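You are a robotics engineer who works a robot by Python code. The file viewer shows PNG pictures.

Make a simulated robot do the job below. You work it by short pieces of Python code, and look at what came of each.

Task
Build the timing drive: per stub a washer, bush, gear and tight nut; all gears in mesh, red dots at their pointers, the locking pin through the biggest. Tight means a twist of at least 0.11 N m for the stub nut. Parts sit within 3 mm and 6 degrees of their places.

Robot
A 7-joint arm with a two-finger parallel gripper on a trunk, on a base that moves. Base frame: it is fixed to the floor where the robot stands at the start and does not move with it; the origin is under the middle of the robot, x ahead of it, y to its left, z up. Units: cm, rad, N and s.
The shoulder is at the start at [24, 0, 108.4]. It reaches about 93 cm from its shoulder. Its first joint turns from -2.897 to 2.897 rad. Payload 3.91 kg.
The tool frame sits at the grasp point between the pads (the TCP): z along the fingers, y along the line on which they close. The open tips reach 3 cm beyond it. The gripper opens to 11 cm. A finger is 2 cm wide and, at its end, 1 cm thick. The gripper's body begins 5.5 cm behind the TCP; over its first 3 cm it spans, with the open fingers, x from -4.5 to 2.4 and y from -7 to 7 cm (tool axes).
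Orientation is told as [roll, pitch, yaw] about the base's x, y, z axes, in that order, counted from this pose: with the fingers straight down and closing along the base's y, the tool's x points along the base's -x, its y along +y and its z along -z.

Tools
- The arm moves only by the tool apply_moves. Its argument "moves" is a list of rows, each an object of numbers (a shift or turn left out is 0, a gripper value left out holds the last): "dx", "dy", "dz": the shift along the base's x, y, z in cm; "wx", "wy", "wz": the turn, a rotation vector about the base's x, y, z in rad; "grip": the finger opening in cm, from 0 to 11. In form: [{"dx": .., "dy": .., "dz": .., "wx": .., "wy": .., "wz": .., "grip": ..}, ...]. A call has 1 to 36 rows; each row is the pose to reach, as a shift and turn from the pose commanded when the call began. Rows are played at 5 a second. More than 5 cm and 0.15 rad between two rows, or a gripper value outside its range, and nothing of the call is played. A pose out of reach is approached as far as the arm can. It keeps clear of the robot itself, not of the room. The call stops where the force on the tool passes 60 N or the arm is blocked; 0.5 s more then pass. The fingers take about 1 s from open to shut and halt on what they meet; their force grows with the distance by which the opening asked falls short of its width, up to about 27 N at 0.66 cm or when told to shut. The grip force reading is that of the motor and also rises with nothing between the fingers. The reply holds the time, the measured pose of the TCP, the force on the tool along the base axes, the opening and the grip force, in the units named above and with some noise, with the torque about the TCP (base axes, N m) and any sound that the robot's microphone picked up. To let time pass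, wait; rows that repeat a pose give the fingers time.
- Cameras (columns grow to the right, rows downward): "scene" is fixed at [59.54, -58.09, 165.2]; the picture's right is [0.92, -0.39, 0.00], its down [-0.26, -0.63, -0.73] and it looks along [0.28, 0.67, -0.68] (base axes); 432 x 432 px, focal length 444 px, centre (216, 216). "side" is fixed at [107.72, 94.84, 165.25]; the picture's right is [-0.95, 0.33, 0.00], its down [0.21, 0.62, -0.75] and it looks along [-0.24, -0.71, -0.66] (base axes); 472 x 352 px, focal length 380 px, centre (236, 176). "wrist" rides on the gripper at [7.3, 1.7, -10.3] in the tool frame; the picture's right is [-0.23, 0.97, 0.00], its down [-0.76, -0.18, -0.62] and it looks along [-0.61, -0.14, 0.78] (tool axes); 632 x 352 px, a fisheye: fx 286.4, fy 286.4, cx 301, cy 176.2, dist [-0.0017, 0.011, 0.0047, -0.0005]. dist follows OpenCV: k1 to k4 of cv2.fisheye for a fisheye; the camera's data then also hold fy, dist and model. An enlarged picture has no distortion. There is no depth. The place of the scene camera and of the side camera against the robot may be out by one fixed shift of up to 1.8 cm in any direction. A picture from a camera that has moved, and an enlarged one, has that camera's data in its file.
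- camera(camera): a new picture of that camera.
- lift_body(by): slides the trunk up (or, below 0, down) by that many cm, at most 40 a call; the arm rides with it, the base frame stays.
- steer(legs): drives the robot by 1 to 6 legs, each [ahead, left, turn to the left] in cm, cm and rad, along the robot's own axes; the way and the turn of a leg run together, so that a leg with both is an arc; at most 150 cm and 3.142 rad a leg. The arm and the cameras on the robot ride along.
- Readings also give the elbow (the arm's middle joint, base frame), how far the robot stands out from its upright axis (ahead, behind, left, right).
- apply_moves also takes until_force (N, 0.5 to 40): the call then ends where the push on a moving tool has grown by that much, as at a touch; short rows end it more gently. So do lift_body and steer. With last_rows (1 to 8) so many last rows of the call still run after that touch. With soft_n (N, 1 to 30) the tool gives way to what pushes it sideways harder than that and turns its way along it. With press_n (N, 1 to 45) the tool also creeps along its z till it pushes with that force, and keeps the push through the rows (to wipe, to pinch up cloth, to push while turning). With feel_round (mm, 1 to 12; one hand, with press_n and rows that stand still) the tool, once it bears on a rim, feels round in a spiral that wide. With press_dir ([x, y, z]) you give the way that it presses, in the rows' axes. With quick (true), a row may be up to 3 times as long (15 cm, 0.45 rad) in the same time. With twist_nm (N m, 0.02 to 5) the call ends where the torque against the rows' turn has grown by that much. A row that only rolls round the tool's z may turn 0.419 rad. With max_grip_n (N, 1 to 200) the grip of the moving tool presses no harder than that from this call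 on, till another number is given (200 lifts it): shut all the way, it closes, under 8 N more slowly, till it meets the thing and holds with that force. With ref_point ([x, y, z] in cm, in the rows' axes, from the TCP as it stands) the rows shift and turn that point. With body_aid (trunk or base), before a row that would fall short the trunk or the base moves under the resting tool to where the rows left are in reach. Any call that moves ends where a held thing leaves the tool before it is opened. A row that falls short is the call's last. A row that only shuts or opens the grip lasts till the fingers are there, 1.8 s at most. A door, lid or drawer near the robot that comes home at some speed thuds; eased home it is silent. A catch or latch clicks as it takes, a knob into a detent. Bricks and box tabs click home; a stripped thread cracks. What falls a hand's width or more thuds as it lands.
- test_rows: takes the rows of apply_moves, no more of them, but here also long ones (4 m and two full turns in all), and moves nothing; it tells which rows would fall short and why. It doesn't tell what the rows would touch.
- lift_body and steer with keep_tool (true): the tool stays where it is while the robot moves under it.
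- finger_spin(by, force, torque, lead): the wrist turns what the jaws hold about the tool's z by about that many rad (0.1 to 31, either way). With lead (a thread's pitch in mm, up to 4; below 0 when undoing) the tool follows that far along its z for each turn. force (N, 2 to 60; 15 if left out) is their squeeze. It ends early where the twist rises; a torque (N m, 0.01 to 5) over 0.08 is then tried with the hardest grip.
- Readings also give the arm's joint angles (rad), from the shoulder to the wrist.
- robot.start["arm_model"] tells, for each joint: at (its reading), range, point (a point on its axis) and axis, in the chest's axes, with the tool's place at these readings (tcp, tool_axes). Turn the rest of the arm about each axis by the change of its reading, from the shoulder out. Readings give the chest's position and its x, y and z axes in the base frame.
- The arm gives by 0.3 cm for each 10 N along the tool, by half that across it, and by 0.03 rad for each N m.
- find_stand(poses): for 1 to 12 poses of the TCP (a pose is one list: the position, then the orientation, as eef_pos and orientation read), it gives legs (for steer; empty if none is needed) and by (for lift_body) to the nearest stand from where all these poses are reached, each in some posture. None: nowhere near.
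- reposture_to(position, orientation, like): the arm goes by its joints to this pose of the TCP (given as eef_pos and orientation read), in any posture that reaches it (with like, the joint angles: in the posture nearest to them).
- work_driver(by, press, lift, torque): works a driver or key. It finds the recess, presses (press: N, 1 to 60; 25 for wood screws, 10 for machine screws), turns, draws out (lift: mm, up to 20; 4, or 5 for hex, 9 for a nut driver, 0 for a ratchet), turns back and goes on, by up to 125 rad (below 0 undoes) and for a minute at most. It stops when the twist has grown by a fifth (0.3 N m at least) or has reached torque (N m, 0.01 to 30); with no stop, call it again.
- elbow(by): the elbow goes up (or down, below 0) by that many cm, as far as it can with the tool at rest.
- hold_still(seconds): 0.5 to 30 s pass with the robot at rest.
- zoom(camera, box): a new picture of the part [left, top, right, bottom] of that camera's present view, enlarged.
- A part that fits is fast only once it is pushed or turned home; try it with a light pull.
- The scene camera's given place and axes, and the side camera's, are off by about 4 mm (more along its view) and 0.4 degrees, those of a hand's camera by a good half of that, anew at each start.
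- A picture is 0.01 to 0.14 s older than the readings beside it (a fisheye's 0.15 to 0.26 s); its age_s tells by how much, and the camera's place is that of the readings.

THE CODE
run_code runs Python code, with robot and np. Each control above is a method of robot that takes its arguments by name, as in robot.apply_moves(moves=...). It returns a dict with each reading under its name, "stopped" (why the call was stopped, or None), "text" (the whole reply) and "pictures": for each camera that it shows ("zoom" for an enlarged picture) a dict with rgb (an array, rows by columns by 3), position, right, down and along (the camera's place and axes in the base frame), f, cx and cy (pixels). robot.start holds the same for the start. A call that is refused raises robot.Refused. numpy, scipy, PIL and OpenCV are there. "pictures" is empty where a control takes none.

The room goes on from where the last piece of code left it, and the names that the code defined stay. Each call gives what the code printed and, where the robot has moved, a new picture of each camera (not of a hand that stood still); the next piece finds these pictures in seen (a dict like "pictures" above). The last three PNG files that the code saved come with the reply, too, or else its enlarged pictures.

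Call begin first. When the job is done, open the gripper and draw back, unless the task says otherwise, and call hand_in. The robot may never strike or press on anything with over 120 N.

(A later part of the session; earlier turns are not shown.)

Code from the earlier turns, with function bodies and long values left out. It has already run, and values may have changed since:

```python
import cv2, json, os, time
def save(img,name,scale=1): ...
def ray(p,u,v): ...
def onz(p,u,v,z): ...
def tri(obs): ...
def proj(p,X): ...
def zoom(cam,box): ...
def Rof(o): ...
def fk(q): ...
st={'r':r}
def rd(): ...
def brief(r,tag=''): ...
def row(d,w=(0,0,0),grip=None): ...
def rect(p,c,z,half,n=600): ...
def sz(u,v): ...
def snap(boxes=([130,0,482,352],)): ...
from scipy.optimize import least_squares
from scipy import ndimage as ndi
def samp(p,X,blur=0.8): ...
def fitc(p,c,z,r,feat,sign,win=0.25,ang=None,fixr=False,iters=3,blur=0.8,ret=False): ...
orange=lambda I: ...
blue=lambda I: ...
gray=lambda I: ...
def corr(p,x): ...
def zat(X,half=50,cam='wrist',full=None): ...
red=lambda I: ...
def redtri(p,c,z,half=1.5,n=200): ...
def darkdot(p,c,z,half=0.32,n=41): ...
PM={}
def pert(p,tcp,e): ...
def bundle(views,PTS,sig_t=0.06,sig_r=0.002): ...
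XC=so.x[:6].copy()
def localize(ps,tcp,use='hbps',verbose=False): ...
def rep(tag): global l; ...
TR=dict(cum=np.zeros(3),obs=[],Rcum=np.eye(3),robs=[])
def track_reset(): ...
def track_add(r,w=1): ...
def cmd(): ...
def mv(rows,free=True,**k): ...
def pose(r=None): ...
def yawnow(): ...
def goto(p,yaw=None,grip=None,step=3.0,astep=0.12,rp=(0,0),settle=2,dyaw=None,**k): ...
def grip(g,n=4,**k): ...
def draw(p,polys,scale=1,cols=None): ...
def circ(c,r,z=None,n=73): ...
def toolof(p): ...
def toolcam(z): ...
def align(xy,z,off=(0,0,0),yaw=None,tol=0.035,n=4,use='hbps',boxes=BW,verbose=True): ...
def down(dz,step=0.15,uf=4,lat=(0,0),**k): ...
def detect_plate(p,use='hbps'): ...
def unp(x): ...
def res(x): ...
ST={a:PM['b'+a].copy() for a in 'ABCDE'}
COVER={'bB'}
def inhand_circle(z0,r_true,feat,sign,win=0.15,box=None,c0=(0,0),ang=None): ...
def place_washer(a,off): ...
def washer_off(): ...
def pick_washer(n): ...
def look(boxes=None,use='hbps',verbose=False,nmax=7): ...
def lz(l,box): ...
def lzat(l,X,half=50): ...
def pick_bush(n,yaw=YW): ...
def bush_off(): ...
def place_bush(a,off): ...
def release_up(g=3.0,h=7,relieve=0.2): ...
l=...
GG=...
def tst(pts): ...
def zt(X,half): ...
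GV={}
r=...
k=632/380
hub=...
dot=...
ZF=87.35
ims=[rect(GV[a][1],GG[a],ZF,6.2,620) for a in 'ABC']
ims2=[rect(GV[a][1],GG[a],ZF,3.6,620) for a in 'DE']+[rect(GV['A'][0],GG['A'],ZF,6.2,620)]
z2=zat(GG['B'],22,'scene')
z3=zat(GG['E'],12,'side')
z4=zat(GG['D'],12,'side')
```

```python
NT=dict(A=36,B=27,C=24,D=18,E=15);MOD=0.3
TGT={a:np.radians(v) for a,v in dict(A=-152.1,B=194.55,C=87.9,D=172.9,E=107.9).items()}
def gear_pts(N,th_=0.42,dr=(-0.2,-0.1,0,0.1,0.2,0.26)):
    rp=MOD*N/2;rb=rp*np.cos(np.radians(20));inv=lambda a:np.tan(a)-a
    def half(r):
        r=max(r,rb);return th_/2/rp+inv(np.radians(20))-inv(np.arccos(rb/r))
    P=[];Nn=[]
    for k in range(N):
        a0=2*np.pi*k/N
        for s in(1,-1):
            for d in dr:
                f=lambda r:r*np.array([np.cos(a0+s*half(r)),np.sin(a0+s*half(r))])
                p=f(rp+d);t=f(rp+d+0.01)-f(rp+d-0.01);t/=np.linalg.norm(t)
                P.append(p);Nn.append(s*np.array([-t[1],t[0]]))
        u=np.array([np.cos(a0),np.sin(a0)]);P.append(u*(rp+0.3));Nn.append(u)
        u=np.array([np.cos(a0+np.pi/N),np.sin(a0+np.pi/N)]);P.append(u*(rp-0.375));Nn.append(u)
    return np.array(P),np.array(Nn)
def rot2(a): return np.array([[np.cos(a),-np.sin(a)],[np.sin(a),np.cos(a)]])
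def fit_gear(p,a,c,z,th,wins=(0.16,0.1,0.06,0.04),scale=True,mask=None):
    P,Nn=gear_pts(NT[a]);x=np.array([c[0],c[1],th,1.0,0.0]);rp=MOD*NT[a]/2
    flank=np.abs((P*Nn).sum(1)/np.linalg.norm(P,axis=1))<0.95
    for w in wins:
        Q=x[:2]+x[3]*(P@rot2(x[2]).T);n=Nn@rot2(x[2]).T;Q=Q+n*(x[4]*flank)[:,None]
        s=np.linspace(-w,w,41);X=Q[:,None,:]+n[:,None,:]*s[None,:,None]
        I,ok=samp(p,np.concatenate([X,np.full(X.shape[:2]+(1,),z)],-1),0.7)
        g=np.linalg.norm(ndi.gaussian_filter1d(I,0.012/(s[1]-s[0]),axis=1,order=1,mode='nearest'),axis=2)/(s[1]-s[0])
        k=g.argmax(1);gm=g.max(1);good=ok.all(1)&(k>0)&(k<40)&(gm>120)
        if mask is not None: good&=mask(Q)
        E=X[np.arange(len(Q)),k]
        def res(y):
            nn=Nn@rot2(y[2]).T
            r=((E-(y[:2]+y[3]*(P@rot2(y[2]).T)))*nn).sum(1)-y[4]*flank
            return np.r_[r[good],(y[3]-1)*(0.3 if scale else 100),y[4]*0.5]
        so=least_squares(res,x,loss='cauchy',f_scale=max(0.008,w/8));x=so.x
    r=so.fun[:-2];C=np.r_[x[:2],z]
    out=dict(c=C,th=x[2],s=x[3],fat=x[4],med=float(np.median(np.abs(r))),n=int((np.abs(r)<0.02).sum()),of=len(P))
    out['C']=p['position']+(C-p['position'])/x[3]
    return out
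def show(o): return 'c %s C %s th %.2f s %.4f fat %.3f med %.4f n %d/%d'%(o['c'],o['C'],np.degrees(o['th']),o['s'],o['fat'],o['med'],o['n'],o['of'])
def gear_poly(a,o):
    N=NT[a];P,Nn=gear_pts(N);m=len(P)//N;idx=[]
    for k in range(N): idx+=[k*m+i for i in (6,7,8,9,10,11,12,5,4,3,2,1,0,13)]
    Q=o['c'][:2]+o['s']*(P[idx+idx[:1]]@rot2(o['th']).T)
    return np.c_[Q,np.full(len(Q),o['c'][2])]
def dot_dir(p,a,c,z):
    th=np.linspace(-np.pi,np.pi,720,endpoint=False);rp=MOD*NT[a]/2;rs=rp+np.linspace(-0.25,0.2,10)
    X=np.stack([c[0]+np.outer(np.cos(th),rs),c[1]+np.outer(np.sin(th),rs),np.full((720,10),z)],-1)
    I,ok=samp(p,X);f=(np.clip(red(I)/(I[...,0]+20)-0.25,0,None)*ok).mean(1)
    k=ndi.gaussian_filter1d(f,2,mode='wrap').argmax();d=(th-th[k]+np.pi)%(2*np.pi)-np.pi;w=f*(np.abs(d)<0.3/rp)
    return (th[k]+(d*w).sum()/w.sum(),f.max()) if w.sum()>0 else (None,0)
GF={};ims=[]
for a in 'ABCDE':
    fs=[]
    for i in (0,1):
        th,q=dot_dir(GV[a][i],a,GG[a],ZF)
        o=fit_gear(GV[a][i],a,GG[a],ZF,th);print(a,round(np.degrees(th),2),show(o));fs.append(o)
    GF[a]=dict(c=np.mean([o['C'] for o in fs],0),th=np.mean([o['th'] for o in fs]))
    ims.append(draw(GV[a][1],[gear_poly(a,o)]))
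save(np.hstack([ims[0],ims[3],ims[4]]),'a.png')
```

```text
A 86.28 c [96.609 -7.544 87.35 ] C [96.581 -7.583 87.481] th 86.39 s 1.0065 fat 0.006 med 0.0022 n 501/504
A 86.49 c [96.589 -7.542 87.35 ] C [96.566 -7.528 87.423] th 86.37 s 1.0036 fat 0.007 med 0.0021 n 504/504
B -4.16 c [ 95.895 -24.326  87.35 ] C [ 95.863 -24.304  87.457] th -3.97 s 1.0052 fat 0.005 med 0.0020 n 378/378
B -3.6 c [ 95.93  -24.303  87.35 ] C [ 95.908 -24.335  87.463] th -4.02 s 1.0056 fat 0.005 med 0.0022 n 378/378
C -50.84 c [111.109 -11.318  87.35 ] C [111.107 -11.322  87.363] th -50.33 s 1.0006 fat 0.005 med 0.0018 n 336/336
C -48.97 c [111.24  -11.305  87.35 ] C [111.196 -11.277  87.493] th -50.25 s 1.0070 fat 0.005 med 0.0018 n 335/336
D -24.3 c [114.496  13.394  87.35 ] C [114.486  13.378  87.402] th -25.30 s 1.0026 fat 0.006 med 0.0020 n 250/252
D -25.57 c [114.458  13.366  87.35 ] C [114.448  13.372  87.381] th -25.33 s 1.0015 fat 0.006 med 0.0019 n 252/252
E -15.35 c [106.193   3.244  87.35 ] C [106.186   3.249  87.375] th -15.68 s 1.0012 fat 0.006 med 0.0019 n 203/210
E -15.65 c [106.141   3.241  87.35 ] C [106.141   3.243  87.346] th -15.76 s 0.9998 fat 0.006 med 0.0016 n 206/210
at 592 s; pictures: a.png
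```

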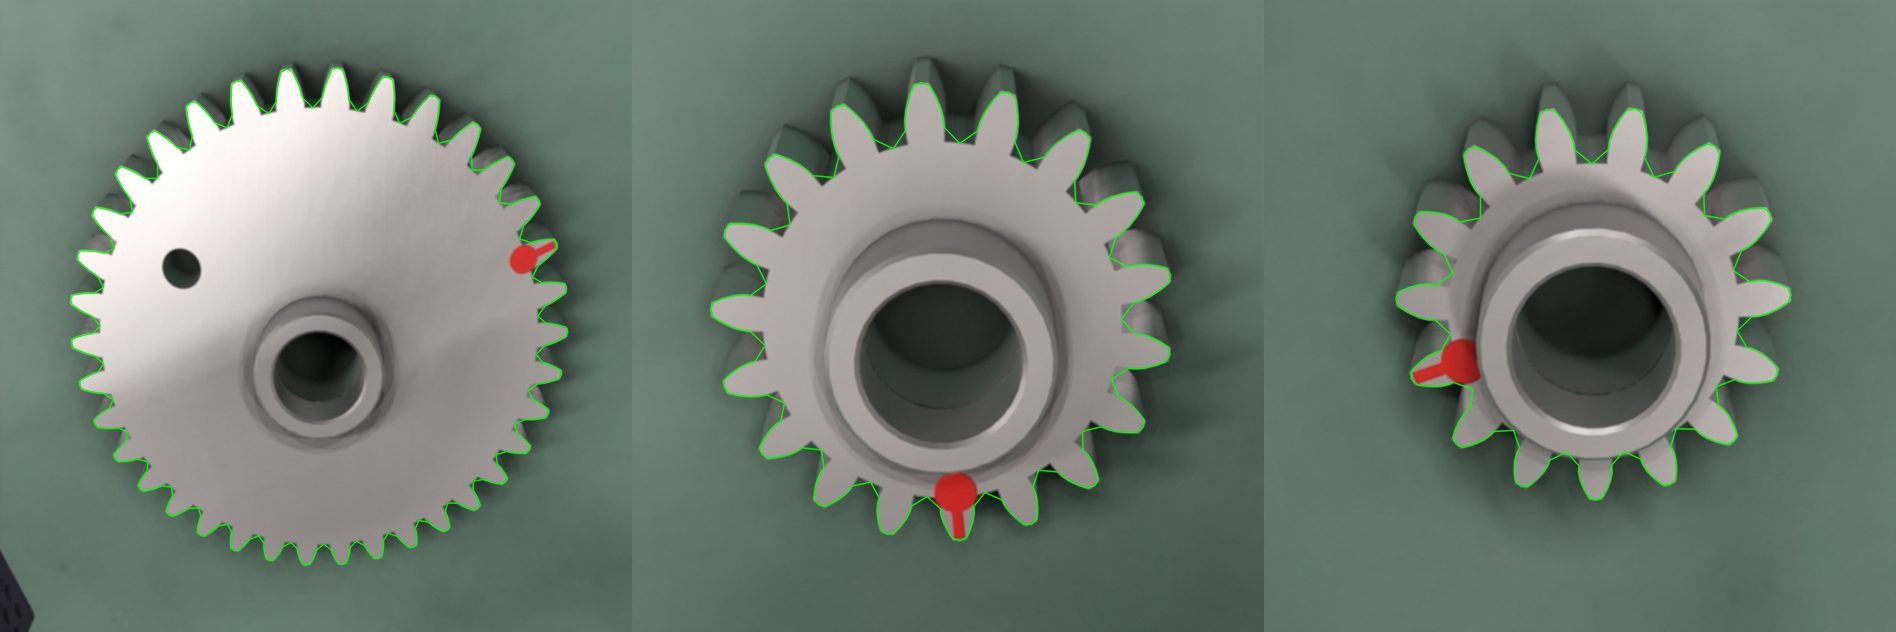

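```python
ZF=87.41
GBOX=dict(A=[185,0,415,230],B=[205,15,395,205],C=[215,30,385,200],D=[232,50,368,186],E=[240,60,360,180])
def gear_inhand(a,th_guess):
    z=corr(zoom('wrist',GBOX[a]),XC);tc=toolcam(z)
    th,q=dot_dir(tc,a,(0,0),3.25)
    d=None if th is None else np.degrees((th-th_guess+np.pi)%(2*np.pi)-np.pi)
    o=fit_gear(tc,a,(0,0),3.25,th_guess,wins=(0.2,0.14,0.08,0.05,0.04),mask=lambda Q:~((Q[:,0]<1.3)&(np.abs(Q[:,1])>0.6)&(np.abs(Q[:,1]-0.0)<3.3+0.25*np.abs(Q[:,0]))))
    print('in hand',show(o),'dot-guess',d,q)
    return o,draw(tc,[gear_poly(a,o)])
def pick_gear(a,yaw):
    c=GF[a]['c'][:2].copy()
    goto([*c,97.5],yaw,grip=4.4)
    goto([*c,94.5],yaw);rd()
    z=corr(zoom('wrist',GBOX[a]),XC);t,Rm=toolof(z);dc=t-cmd()[0]
    o=fit_gear(z,a,c,ZF,GF[a]['th'],wins=(0.2,0.14,0.08,0.05,0.04));print('seen',show(o),'cam-cmd',dc)
    s=o['C'][:2]-0.7*dc[:2];assert np.linalg.norm(s-c)<0.3
    c=0.5*(c+s)
    r=goto([*c,90.65],yaw,step=0.8,until_force=6);brief(r,'at hub');assert not r['stopped']
    r=grip(0,7);brief(r,'grip');assert 2.5<r['finger_gap']<2.95
    r=goto([*c,91.6],step=0.2);brief(r,'lifted')
    r=goto([*c,94],step=0.8);r=rd();brief(r)
    Rm=cmd()[1];d=Rm.T@np.array([np.cos(GF[a]['th']),np.sin(GF[a]['th']),0])
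    return gear_inhand(a,np.arctan2(d[1],d[0]))
oA,im=pick_gear('A',0.1)
z3=zat([*GF['A']['c'][:2],90],40,'scene')
save(np.hstack([im,cv2.resize(z3['rgb'],(632,632))]),'a.png',1.3)
```

```text
seen c [96.487 -7.481 87.41 ] C [96.484 -7.481 87.417] th 86.34 s 1.0004 fat 0.008 med 0.0038 n 430/504 cam-cmd [-0.086  0.067 -0.066]
at hub pos [96.43, -7.62, 90.72] ori [-0.002, 0.0, 0.105] F [0.4, 0.0, -0.1] [0.01, 0.06, 0.02] T [0.0, 0.03, 0.01] gap 4.42 gf 0.0 stop None
grip pos [96.48, -7.64, 90.67] ori [0.0, 0.0, 0.107] F [-0.4, 2.5, -0.2] [-0.23, 1.59, 0.25] T [0.04, 0.01, 0.01] gap 2.85 gf 26.9 stop None
lifted pos [96.51, -7.44, 91.59] ori [-0.002, 0.0, 0.105] F [-0.2, 0.6, -9.0] [-0.08, 0.16, -9.41] T [0.02, 0.01, -0.03] gap 2.84 gf 27.0 stop None
 pos [96.48, -7.49, 94.04] ori [-0.002, 0.0, 0.105] F [-0.5, 0.2, -10.1] [-0.22, -0.49, -9.15] T [0.03, -0.02, 0.01] gap 2.84 gf 27.4 stop None
in hand c [-0.018 -0.007  3.25 ] C [-0.032 -0.01   3.275] th 100.45 s 0.9981 fat 0.005 med 0.0021 n 362/504 dot-guess 1.3847756730391518 0.410887
at 603 s; pictures: scene, wrist, side, a.png
```

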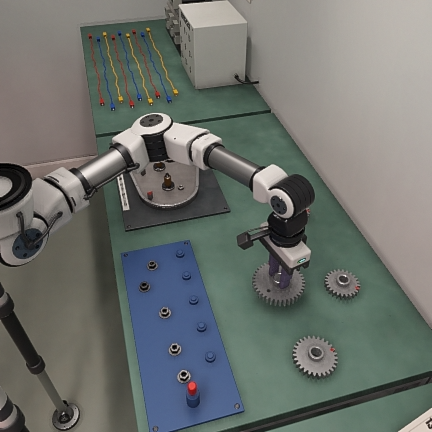

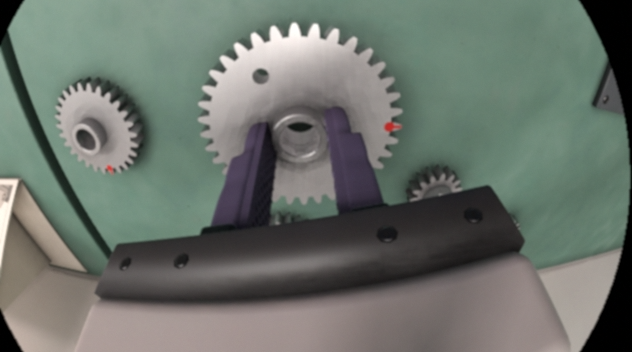

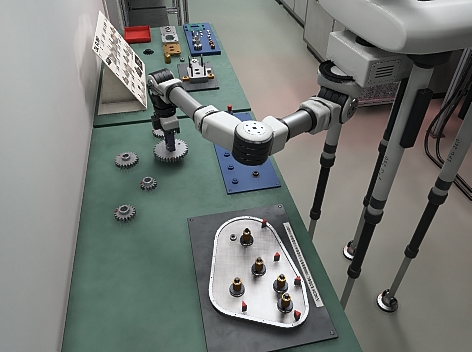

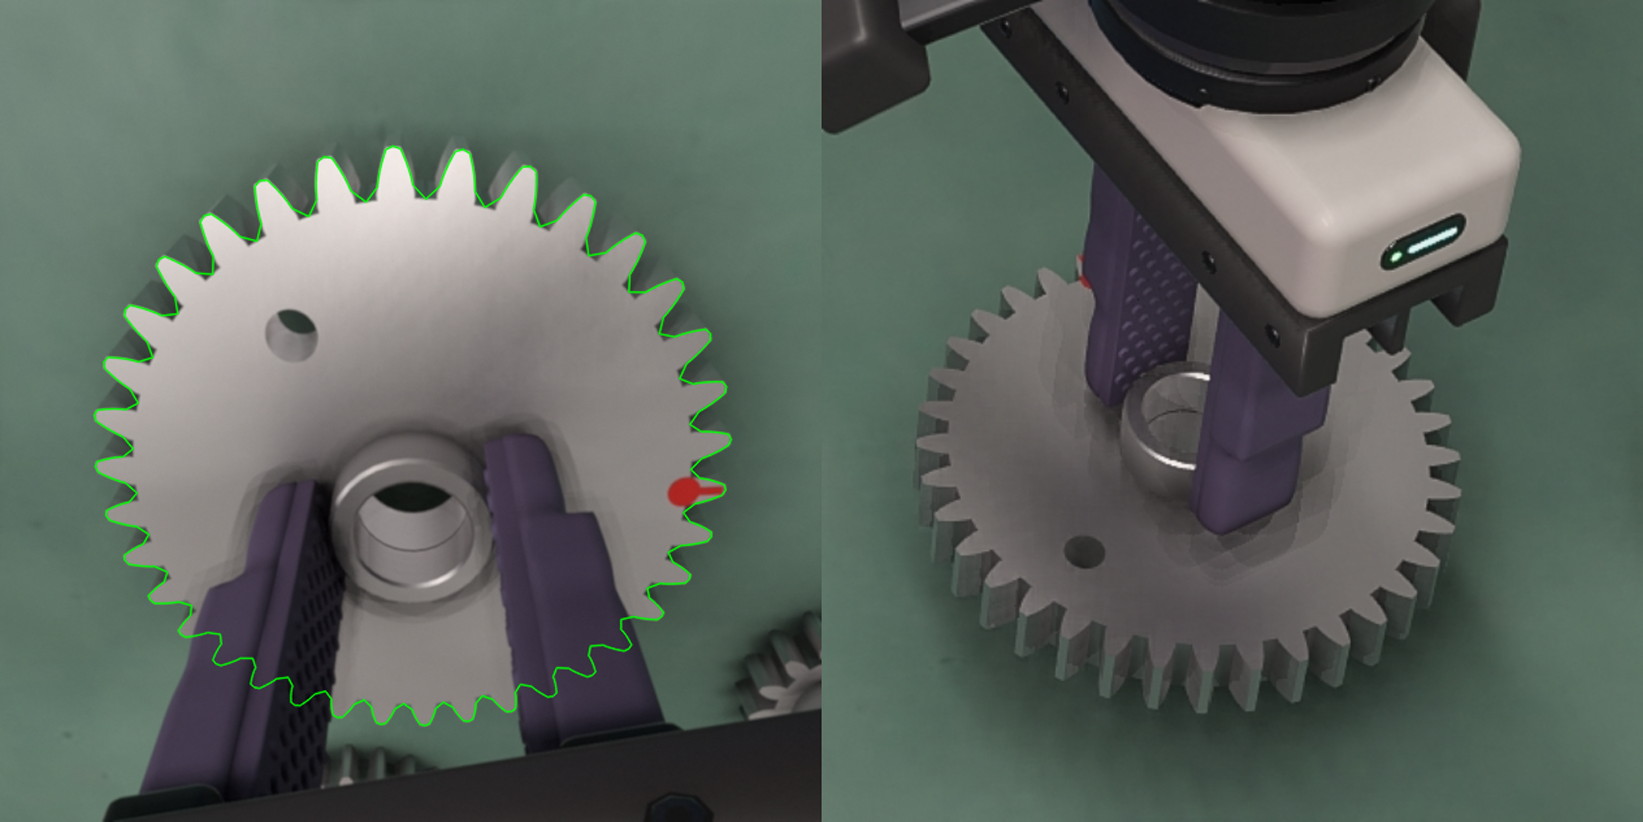

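```python
wrap=lambda x:(x+np.pi)%(2*np.pi)-np.pi
def align_g(a,z,o,tgt,tol=0.04,atol=0.004,n=4,depth=1.3):
    off=o['C']+[0,0,depth];xy=ST[a][:2];vis=[];va=[]
    for it in range(n):
        l=look(nmax=5)
        assert len(l['ns'])>=2,l['ns']
        pt=l['tcp']+l['R']@off;d=l['R']@np.array([np.cos(o['th']),np.sin(o['th']),0])
        ea=wrap(tgt-np.arctan2(d[1],d[0]))
        err=np.r_[xy-pt[:2],z-l['tcp'][2]];vis.append(pt[:2]-TR['cum'][:2])
        print('  err',err,'ang %.2f'%np.degrees(ea),l['ns'],l['sd'],'tilt',l['R'][:2,2]*1000)
        if (np.linalg.norm(err[:2])<tol and abs(err[2])<0.15 and abs(ea)<atol) or it==n-1: break
        m=xy-(np.mean(vis,0)+TR['cum'][:2])
        dd=np.r_[0.4*m+0.6*err[:2],err[2] if abs(err[2])>0.1 else 0]
        tl=np.cross(l['R'][:,2],[0,0,-1.]);tl=tl*0.7 if np.linalg.norm(tl)>0.003 else tl*0
        mv([row(dd,(tl[0],tl[1],ea if abs(ea)>atol*0.5 else 0))]*3)
    l['err']=err;l['ea']=ea
    return l
def carry_gear(a,o,via=None,tgt=None):
    tgt=TGT[a] if tgt is None else tgt
    yaw=(tgt-np.pi+o['th'])%(2*np.pi);y0=yawnow();P=cmd()[0]
    print('yaw',y0,'->',yaw)
    goto([P[0],P[1],100],step=1.2)
    mid=np.array([min(P[0],100)*0.5+ST[a][0]*0.5+2,20.]) if via is None else via
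    ym=y0+min(yaw-y0,max((yaw-y0)*0.6,1.2-y0))
    r=goto([*mid,100],ym,step=1.6,astep=0.07,settle=1);assert not r['stopped']
    r=goto([*ST[a][:2],100],yaw,step=1.6,astep=0.07);assert not r['stopped']
    r=goto([*ST[a][:2],98],yaw,step=0.8);r=rd();brief(r)
    return gear_inhand(a,o['th'])
oA2,im=carry_gear('A',oA)
l=align_g('A',98,oA2,TGT['A'],tol=0.07,n=3)
z3=zat([*ST['A'][:2],91],35,'scene')
save(np.hstack([im,cv2.resize(z3['rgb'],(632,632))]),'a.png',1.3)
```

```text
yaw 0.10078948144931738 -> 2.2400828107293833
 pos [85.38, 34.95, 98.09] ori [0.004, -0.002, 2.242] F [0.0, 0.4, -9.2] [0.05, -0.08, -9.09] T [-0.03, -0.02, 0.02] gap 2.84 gf 27.2 stop None
in hand c [-0.013 -0.008  3.25 ] C [-0.032 -0.012  3.284] th 100.57 s 0.9975 fat 0.005 med 0.0040 n 346/504 dot-guess 85.1230087996609 0.48725778
  err [ 0.02   0.178 -0.004] ang 0.01 ['h5', 'h8', 'h9', 'h10', 'h11', 'pC'] [0.008 0.006 0.009] tilt [-4.299 -2.957]
  err [ 0.013 -0.022  0.036] ang -0.00 ['h5', 'h8', 'h9', 'h10', 'h11', 'pC'] [0.008 0.006 0.009] tilt [6.581 0.62 ]
at 616 s; pictures: scene, wrist, side, a.png
```

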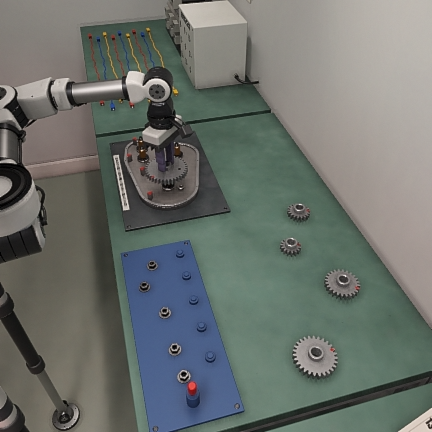

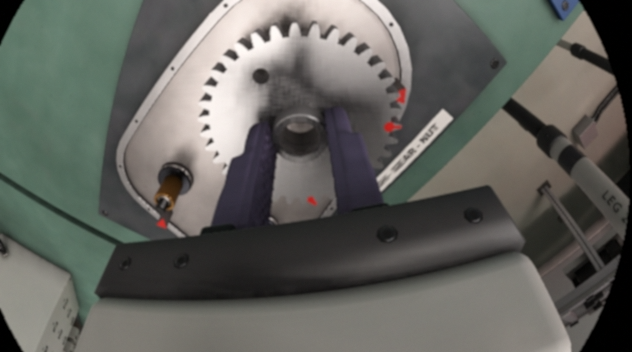

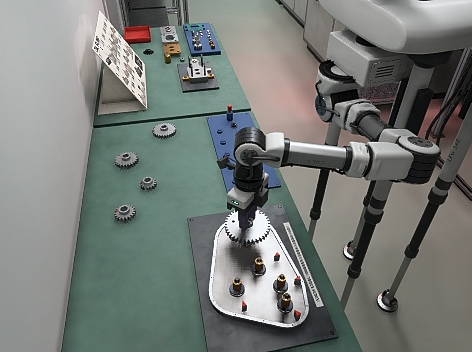

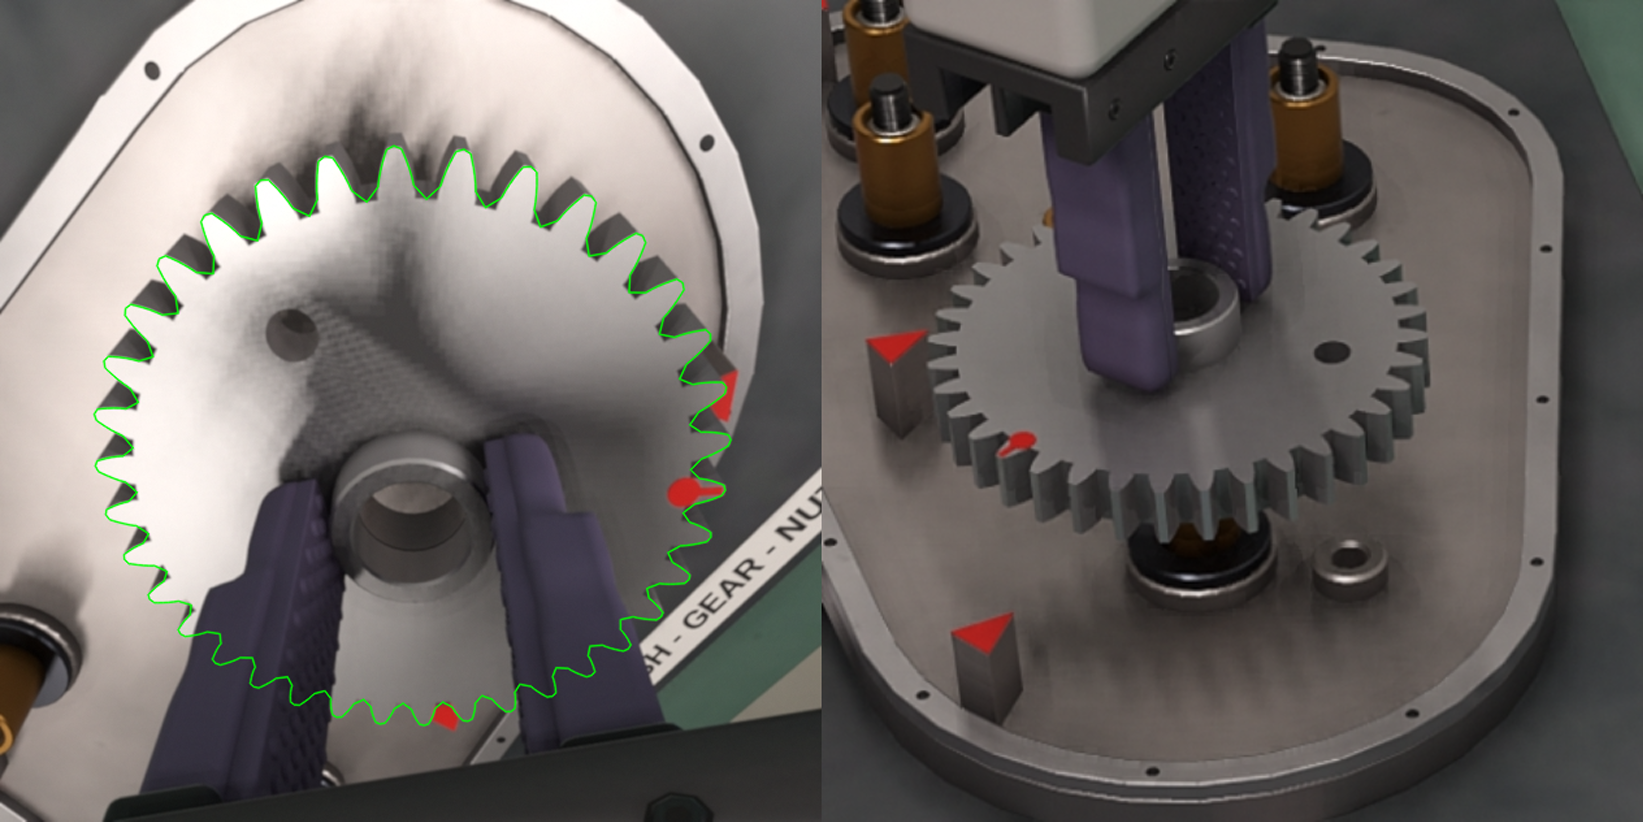

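```python
def align_g(a,z,o,tgt,tol=0.04,atol=0.004,n=4,depth=1.4):
    off=o['C']+[0,0,depth];xy=ST[a][:2];vis=[];va=[]
    for it in range(n):
        l=look(nmax=5)
        assert len(l['ns'])>=2,l['ns']
        pt=l['tcp']+l['R']@off;d=l['R']@np.array([np.cos(o['th']),np.sin(o['th']),0])
        ea=wrap(tgt-np.arctan2(d[1],d[0]))
        err=np.r_[xy-pt[:2],z-l['tcp'][2]];vis.append(pt[:2]-TR['cum'][:2])
        print('  err',err,'ang %.2f'%np.degrees(ea),l['ns'],l['sd'],'tilt',l['R'][:2,2]*1000,'F',st['r']['mean force'])
        if (np.linalg.norm(err[:2])<tol and abs(err[2])<0.15 and abs(ea)<atol) or it==n-1: break
        m=xy-(np.mean(vis,0)+TR['cum'][:2])
        dd=np.r_[0.4*m+0.6*err[:2],err[2] if abs(err[2])>0.1 else 0]
        tl=np.cross(l['R'][:,2],[0,0,-1.]);tl=tl*0.3 if np.linalg.norm(tl)>0.008 else tl*0
        mv([row(dd,(tl[0],tl[1],ea if abs(ea)>atol*0.5 else 0))]*3)
    l['err']=err;l['ea']=ea
    return l
r=down(l['tcp'][2]-96.65,0.2,uf=4);brief(r);assert not r['stopped']
l=align_g('A',96.65,oA2,TGT['A'],tol=0.04,n=4)
r=down(1.0,0.07,uf=7);brief(r)
l=look(nmax=5);print(l['tcp'],st['r']['mean force'])
o,im=gear_inhand('A',oA2['th'])
z3=zat([*ST['A'][:2],90],35,'scene')
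save(np.hstack([im,cv2.resize(z3['rgb'],(632,632))]),'a.png',1.3)
```

```text
pos [85.35, 35.24, 96.69] ori [-0.006, 0.002, 2.243] F [0.6, -0.3, -9.9] [-0.29, -0.23, -9.55] T [-0.01, -0.02, 0.0] gap 2.84 gf 26.8 stop None
  err [ 0.028 -0.044  0.016] ang 0.02 ['h5', 'h8', 'h9', 'h10', 'pC'] [0.007 0.006 0.009] tilt [5.798 1.194] F [-0.26, -0.04, -9.42]
  err [-0.005 -0.058 -0.038] ang 0.02 ['h5', 'h8', 'h9', 'h10', 'h11', 'pC'] [0.007 0.006 0.009] tilt [7.783 1.174] F [0.23, 0.0, -9.4]
  err [-0.06   0.002  0.023] ang 0.02 ['h5', 'h8', 'h9', 'h10', 'h11', 'pC'] [0.007 0.006 0.009] tilt [6.249 1.131] F [-0.15, -0.28, -9.54]
  err [-0.01  -0.056 -0.046] ang 0.02 ['h5', 'h8', 'h9', 'h10', 'h11', 'pC'] [0.007 0.006 0.009] tilt [6.405 0.602] F [0.04, 0.16, -9.52]
 pos [85.34, 35.26, 95.74] ori [-0.004, 0.004, 2.242] F [1.4, -1.2, -8.7] [1.53, -1.73, -8.94] T [-0.08, -0.06, -0.01] gap 2.84 gf 27.2 stop None
[85.462 35.142 95.627] [1.94, -1.97, -8.85]
in hand c [-0.01  -0.009  3.25 ] C [-0.04  -0.016  3.307] th 100.68 s 0.9958 fat 0.007 med 0.0072 n 338/504 dot-guess 0.31648321384893696 0.45325294
at 626 s; pictures: scene, wrist, side, a.png
```

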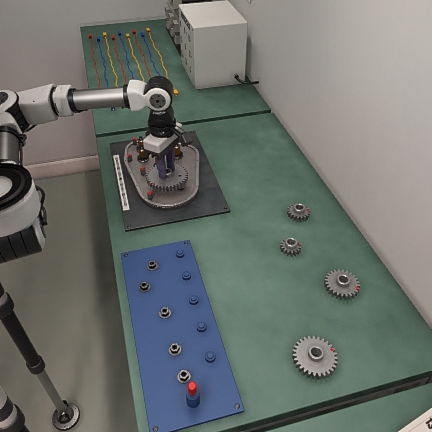

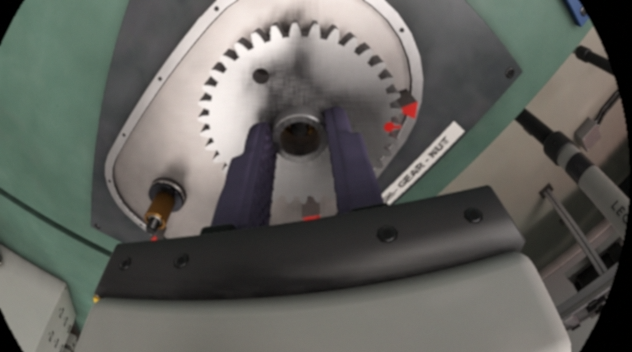

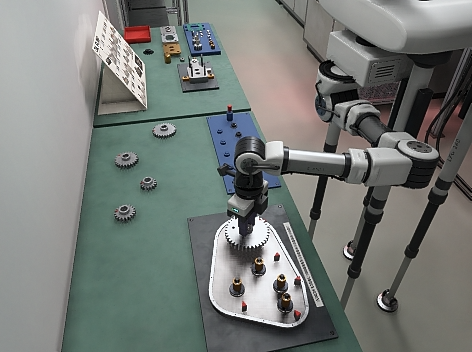

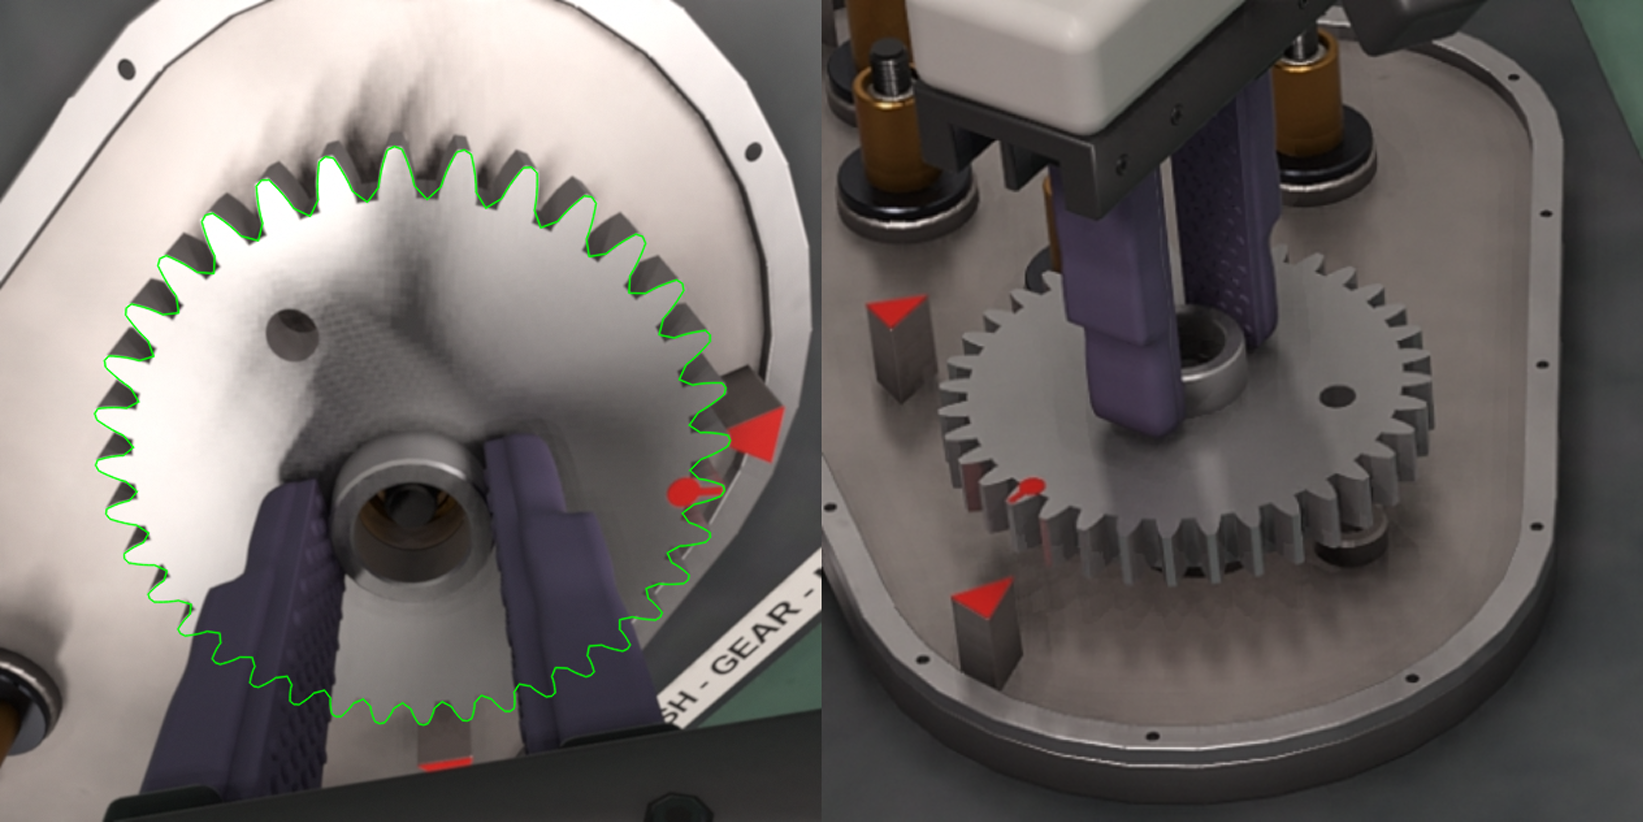

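```python
r=down(l['tcp'][2]-93.0,0.1,uf=11,lat=(0.03,-0.03));brief(r)
l=look(nmax=5);print(l['tcp'],st['r']['mean force'])
o,im=gear_inhand('A',oA2['th'])
d=l['R']@np.array([np.cos(o['th']),np.sin(o['th']),0]);print('world',l['tcp']+l['R']@o['C'],np.degrees(np.arctan2(d[1],d[0])))
z3=zat([*ST['A'][:2],89],35,'scene')
save(np.hstack([im,cv2.resize(z3['rgb'],(632,632))]),'a.png',1.3)
```

```text
pos [85.47, 35.22, 93.73] ori [-0.002, 0.002, 2.244] F [-0.1, 0.5, -7.6]  T [-0.02, 0.06, -0.04] gap 2.84 gf 26.9 stop stopped in row 26: the force on the tool changed by as much as was asked; the commanded pose now lies on the row's line, as far along as the tool got
[85.515 35.145 93.654] [0.59, -0.74, -7.88]
in hand c [-0.008 -0.006  3.25 ] C [-0.027 -0.011  3.285] th 100.76 s 0.9975 fat 0.003 med 0.0040 n 319/504 dot-guess 0.5074243524704043 0.46122354
world [85.524 35.173 90.37 ] -152.32739338745674
at 632 s; pictures: scene, wrist, side, a.png
```

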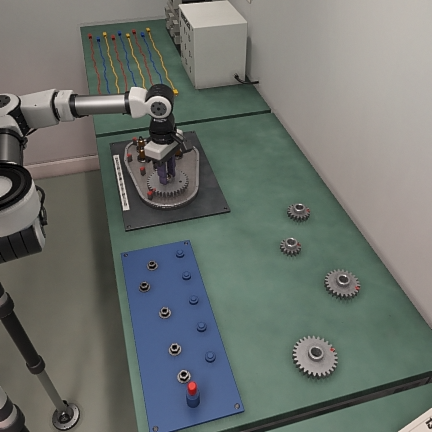

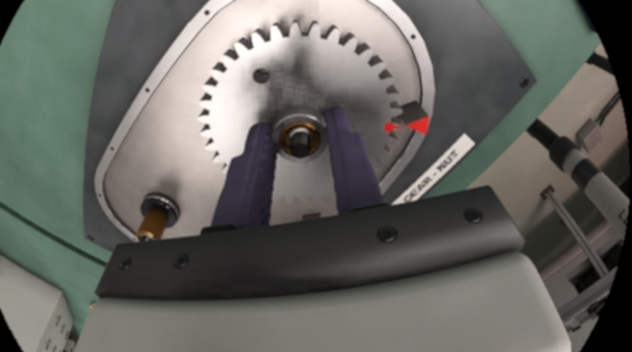

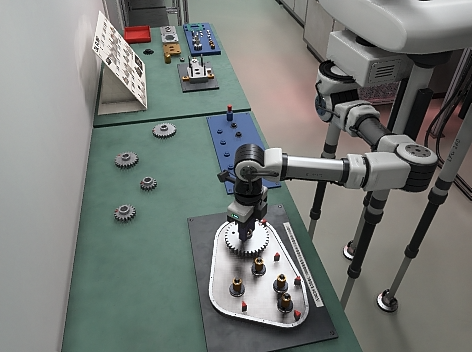

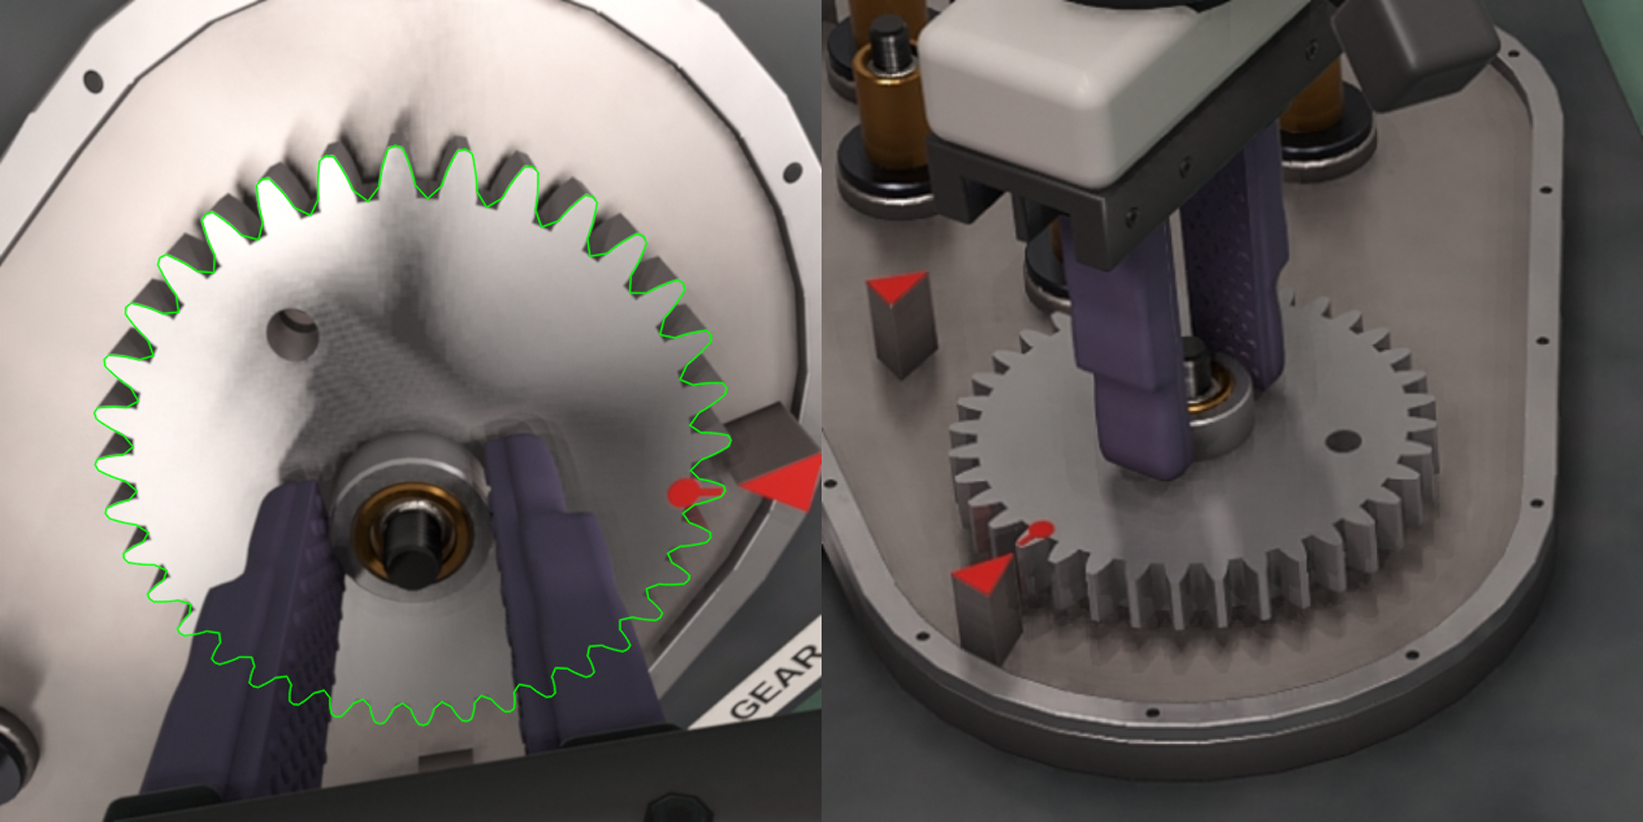

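```python
r=mv([row((0,0,-0.1)),row((0,0,-0.2)),row((0,0,-0.25)),row((0,0,-0.25)),row((0,0,-0.25))],free=False);brief(r)
r=rd();print(r['mean force'])
assert r['mean force'][2]>-5
grip(4.0,6)
r=mv([row((0,0,6*k/4)) for k in (0.5,1,2,3,4,4)],until_force=8);brief(r,'up');assert not r['stopped']
GS={}
def measure_gear(a,l=None,z=90.33,th=None):
    l=l or look()
    rp=MOD*NT[a]/2;D=np.linalg.norm(np.r_[ST[a][:2],z]-l['full']['position'])
    p=lzat(l,np.r_[ST[a][:2],z],int(min(150,(rp+1.2)/D*300)))
    th0=TGT[a] if th is None else th
    cand=[fit_gear(p,a,ST[a],z,th0+d/rp,wins=(0.14,0.1,0.06,0.04)) for d in (0,-0.15,0.15)]
    o=max(cand,key=lambda o:o['n'])
    print(a,show(o),'| off centre',o['c'][:2]-ST[a][:2],'angle err %.2f deg'%np.degrees(wrap(o['th']-TGT[a])))
    GS[a]=o
    return draw(p,[gear_poly(a,o)]),l
goto([*ST['A'][:2],101],grip=11)
im,l=measure_gear('A')
save(im,'a.png',1.4)
```

```text
pos [85.44, 35.23, 93.74] ori [-0.003, 0.006, 2.242] F [2.7, -1.3, -3.9] [2.36, -1.42, -3.33] T [-0.08, -0.01, -0.01] gap 2.84 gf 26.8 stop None
[2.56, -2.09, -3.89]
up pos [85.51, 35.27, 99.35] ori [-0.004, 0.004, 2.242] F [0.6, -0.6, -1.1]  T [-0.01, -0.01, 0.03] gap 4.03 gf 0.1 stop None
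A c [85.523 35.194 90.33 ] C [85.535 35.169 90.406] th -152.19 s 1.0036 fat 0.004 med 0.0044 n 468/504 | off centre [0.022 0.059] angle err -0.09 deg
at 641 s; pictures: scene, wrist, side, a.png
```

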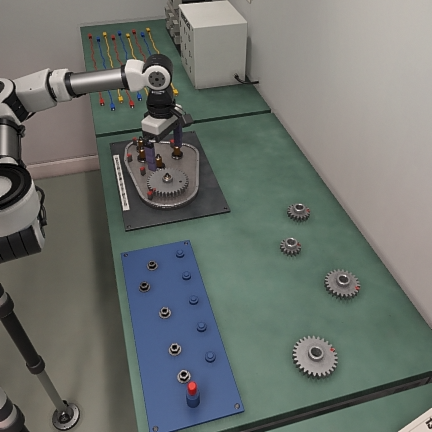

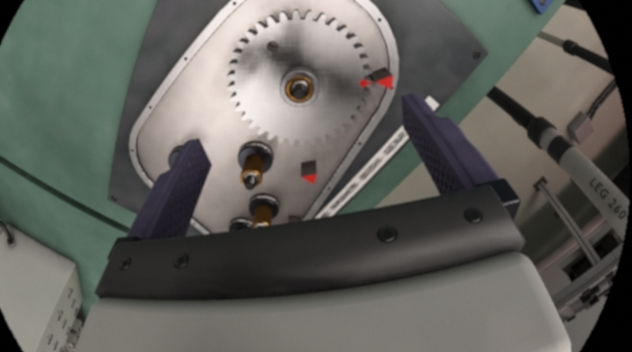

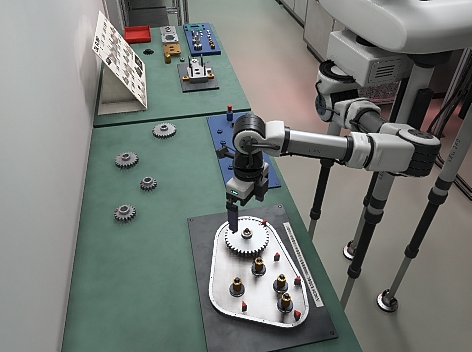

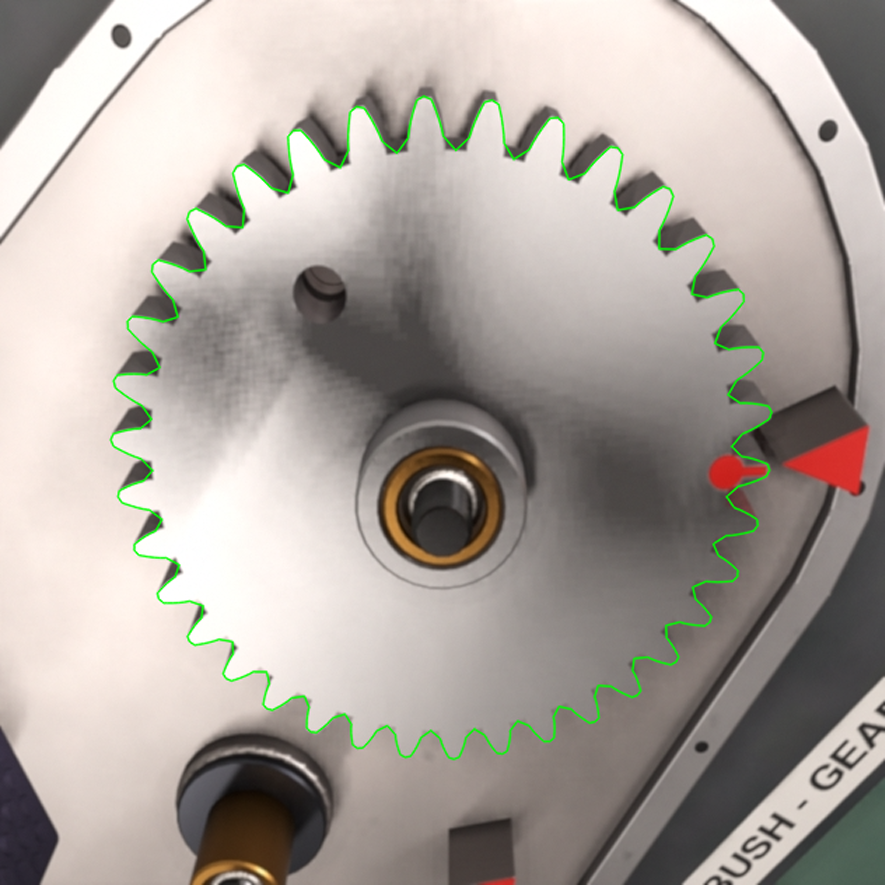

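```python
COVER.add('so');GS['A']['c']=GS['A']['C']
NB=dict(B='A',C='B',D='B',E='D')
def mesh_tgt(a,cg=None):
    n=NB[a];u=(ST[a]-ST[n])[:2];u/=np.linalg.norm(u);t=np.array([-u[1],u[0]])
    dn=(GS[n]['c'][:2]-ST[n][:2])@t+MOD*NT[n]/2*wrap(GS[n]['th']-TGT[n])
    dg=0 if cg is None else (np.array(cg[:2])-ST[a][:2])@t
    return TGT[a]+(dg-dn)/(MOD*NT[a]/2)
def onto_bush(a,o):
    tg=mesh_tgt(a);print('target',np.degrees(tg),'nominal',np.degrees(TGT[a]))
    zb=o['C'][2]+1.5
    l=align_g(a,98,o,tg,tol=0.09,n=2,atol=0.006)
    r=down(l['tcp'][2]-(91.9+zb),0.2,uf=4);brief(r);assert not r['stopped']
    l=align_g(a,91.9+zb,o,tg,tol=0.05,n=4,atol=0.006)
    r=down(l['tcp'][2]-(90.7+zb),0.07,uf=7);brief(r,'on bush')
    return state_g(a,o)
def state_g(a,o):
    l=look(nmax=5);o2,im=gear_inhand(a,o['th'])
    d=l['R']@np.array([np.cos(o2['th']),np.sin(o2['th']),0]);C=l['tcp']+l['R']@o2['C'];th=np.arctan2(d[1],d[0])
    ea=wrap(mesh_tgt(a,C)-th)
    print('face centre',C,'off',C[:2]-ST[a][:2],'angle vs nominal %.2f'%np.degrees(wrap(th-TGT[a])),'mesh err deg %.2f = %.3f cm'%(np.degrees(ea),ea*MOD*NT[a]/2),'F',st['r']['mean force'],'tilt',l['R'][:2,2]*1000)
    return dict(l=l,o=o2,C=C,th=th,ea=ea,im=im,F=np.array(st['r']['mean force']))
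goto([92,15,101],1.0)
goto([95,-15,100],-0.3)
oB,im0=pick_gear('B',-0.3)
oB2,im=carry_gear('B',oB)
s=onto_bush('B',oB2)
z3=zat([*ST['B'][:2],90],35,'scene')
save(np.hstack([s['im'],cv2.resize(z3['rgb'],(632,632))]),'a.png',1.3)
```

```text
seen c [ 95.904 -24.283  87.41 ] C [ 95.878 -24.268  87.478] th -4.07 s 1.0040 fat 0.006 med 0.0023 n 326/378 cam-cmd [ 0.006  0.055 -0.154]
at hub pos [95.92, -24.25, 90.63] ori [-0.004, -0.003, -0.301] F [0.3, 0.0, -0.3] [-0.55, 0.12, 0.03] T [-0.01, -0.01, 0.01] gap 4.4 gf 0.1 stop None
grip pos [95.91, -24.26, 90.63] ori [-0.006, -0.003, -0.301] F [-0.5, -1.4, 0.2] [-0.28, -0.53, 0.1] T [0.0, 0.01, 0.02] gap 2.85 gf 26.9 stop None
lifted pos [95.94, -24.36, 91.7] ori [-0.006, -0.002, -0.302] F [0.1, -0.5, -5.1] [-0.45, -0.39, -5.61] T [-0.01, -0.01, 0.0] gap 2.85 gf 26.8 stop None
 pos [95.89, -24.22, 93.96] ori [-0.006, -0.002, -0.302] F [0.2, 0.2, -5.3] [0.02, 0.0, -5.46] T [0.02, 0.03, 0.03] gap 2.85 gf 27.1 stop None
in hand c [ 0.061 -0.012  3.25 ] C [ 0.077 -0.008  3.221] th 166.88 s 1.0022 fat 0.006 med 0.0042 n 246/378 dot-guess 0.0038924583910520086 0.40695924
yaw -0.30055730170190126 -> 3.166499882241146
 pos [85.87, 44.76, 97.91] ori [0.0, -0.002, -3.121] F [0.4, 0.5, -6.0] [0.19, 0.03, -5.39] T [-0.01, -0.01, 0.0] gap 2.85 gf 26.9 stop None
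in hand c [ 0.059 -0.013  3.25 ] C [ 0.073 -0.009  3.223] th 166.98 s 1.0020 fat 0.006 med 0.0043 n 232/378 dot-guess 0.02768958968585037 0.43773443
target 195.12466623445482 nominal 194.55
  err [-0.207  0.003  0.117] ang 0.91 ['h11', 'h12', 'pC', 'h6', 'h7', 'h3', 'h4', 'pA', 'h5'] [0.006 0.008 0.005] tilt [-0.952  2.107] F [-0.38, -0.27, -5.27]
  err [-0.    -0.001  0.005] ang -0.11 ['h11', 'h12', 'pC', 'h3', 'h6', 'h7', 'h4', 'pA', 'h5'] [0.005 0.008 0.005] tilt [-0.572  1.568] F [-0.26, -0.17, -5.17]
 pos [85.85, 44.71, 96.69] ori [-0.002, -0.002, -3.103] F [-0.1, 0.7, -4.7] [0.05, 0.09, -5.5] T [0.01, -0.02, 0.02] gap 2.85 gf 27.1 stop None
  err [-0.001 -0.017 -0.001] ang -0.10 ['h11', 'h12', 'pC', 'h3', 'h6', 'h7', 'h4', 'pA', 'h5'] [0.005 0.007 0.004] tilt [-0.763  1.549] F [0.08, -0.26, -5.35]
on bush pos [85.74, 44.66, 95.52] ori [-0.002, -0.001, -3.103] F [2.7, -0.7, -5.3] [0.16, 0.04, -5.47] T [-0.03, -0.06, -0.01] gap 2.84 gf 27.4 stop None
in hand c [ 0.055 -0.016  3.25 ] C [ 0.065 -0.013  3.231] th 167.46 s 1.0014 fat 0.006 med 0.0091 n 206/378 dot-guess -1.1218572325380074 0.41253304
face centre [85.781 44.605 92.226] off [-0.073 -0.018] angle vs nominal 0.16 mesh err deg 1.43 = 0.101 cm F [1.9, -0.79, -5.16] tilt [2.444 1.152]
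at 680 s; pictures: scene, wrist, side, a.png
```

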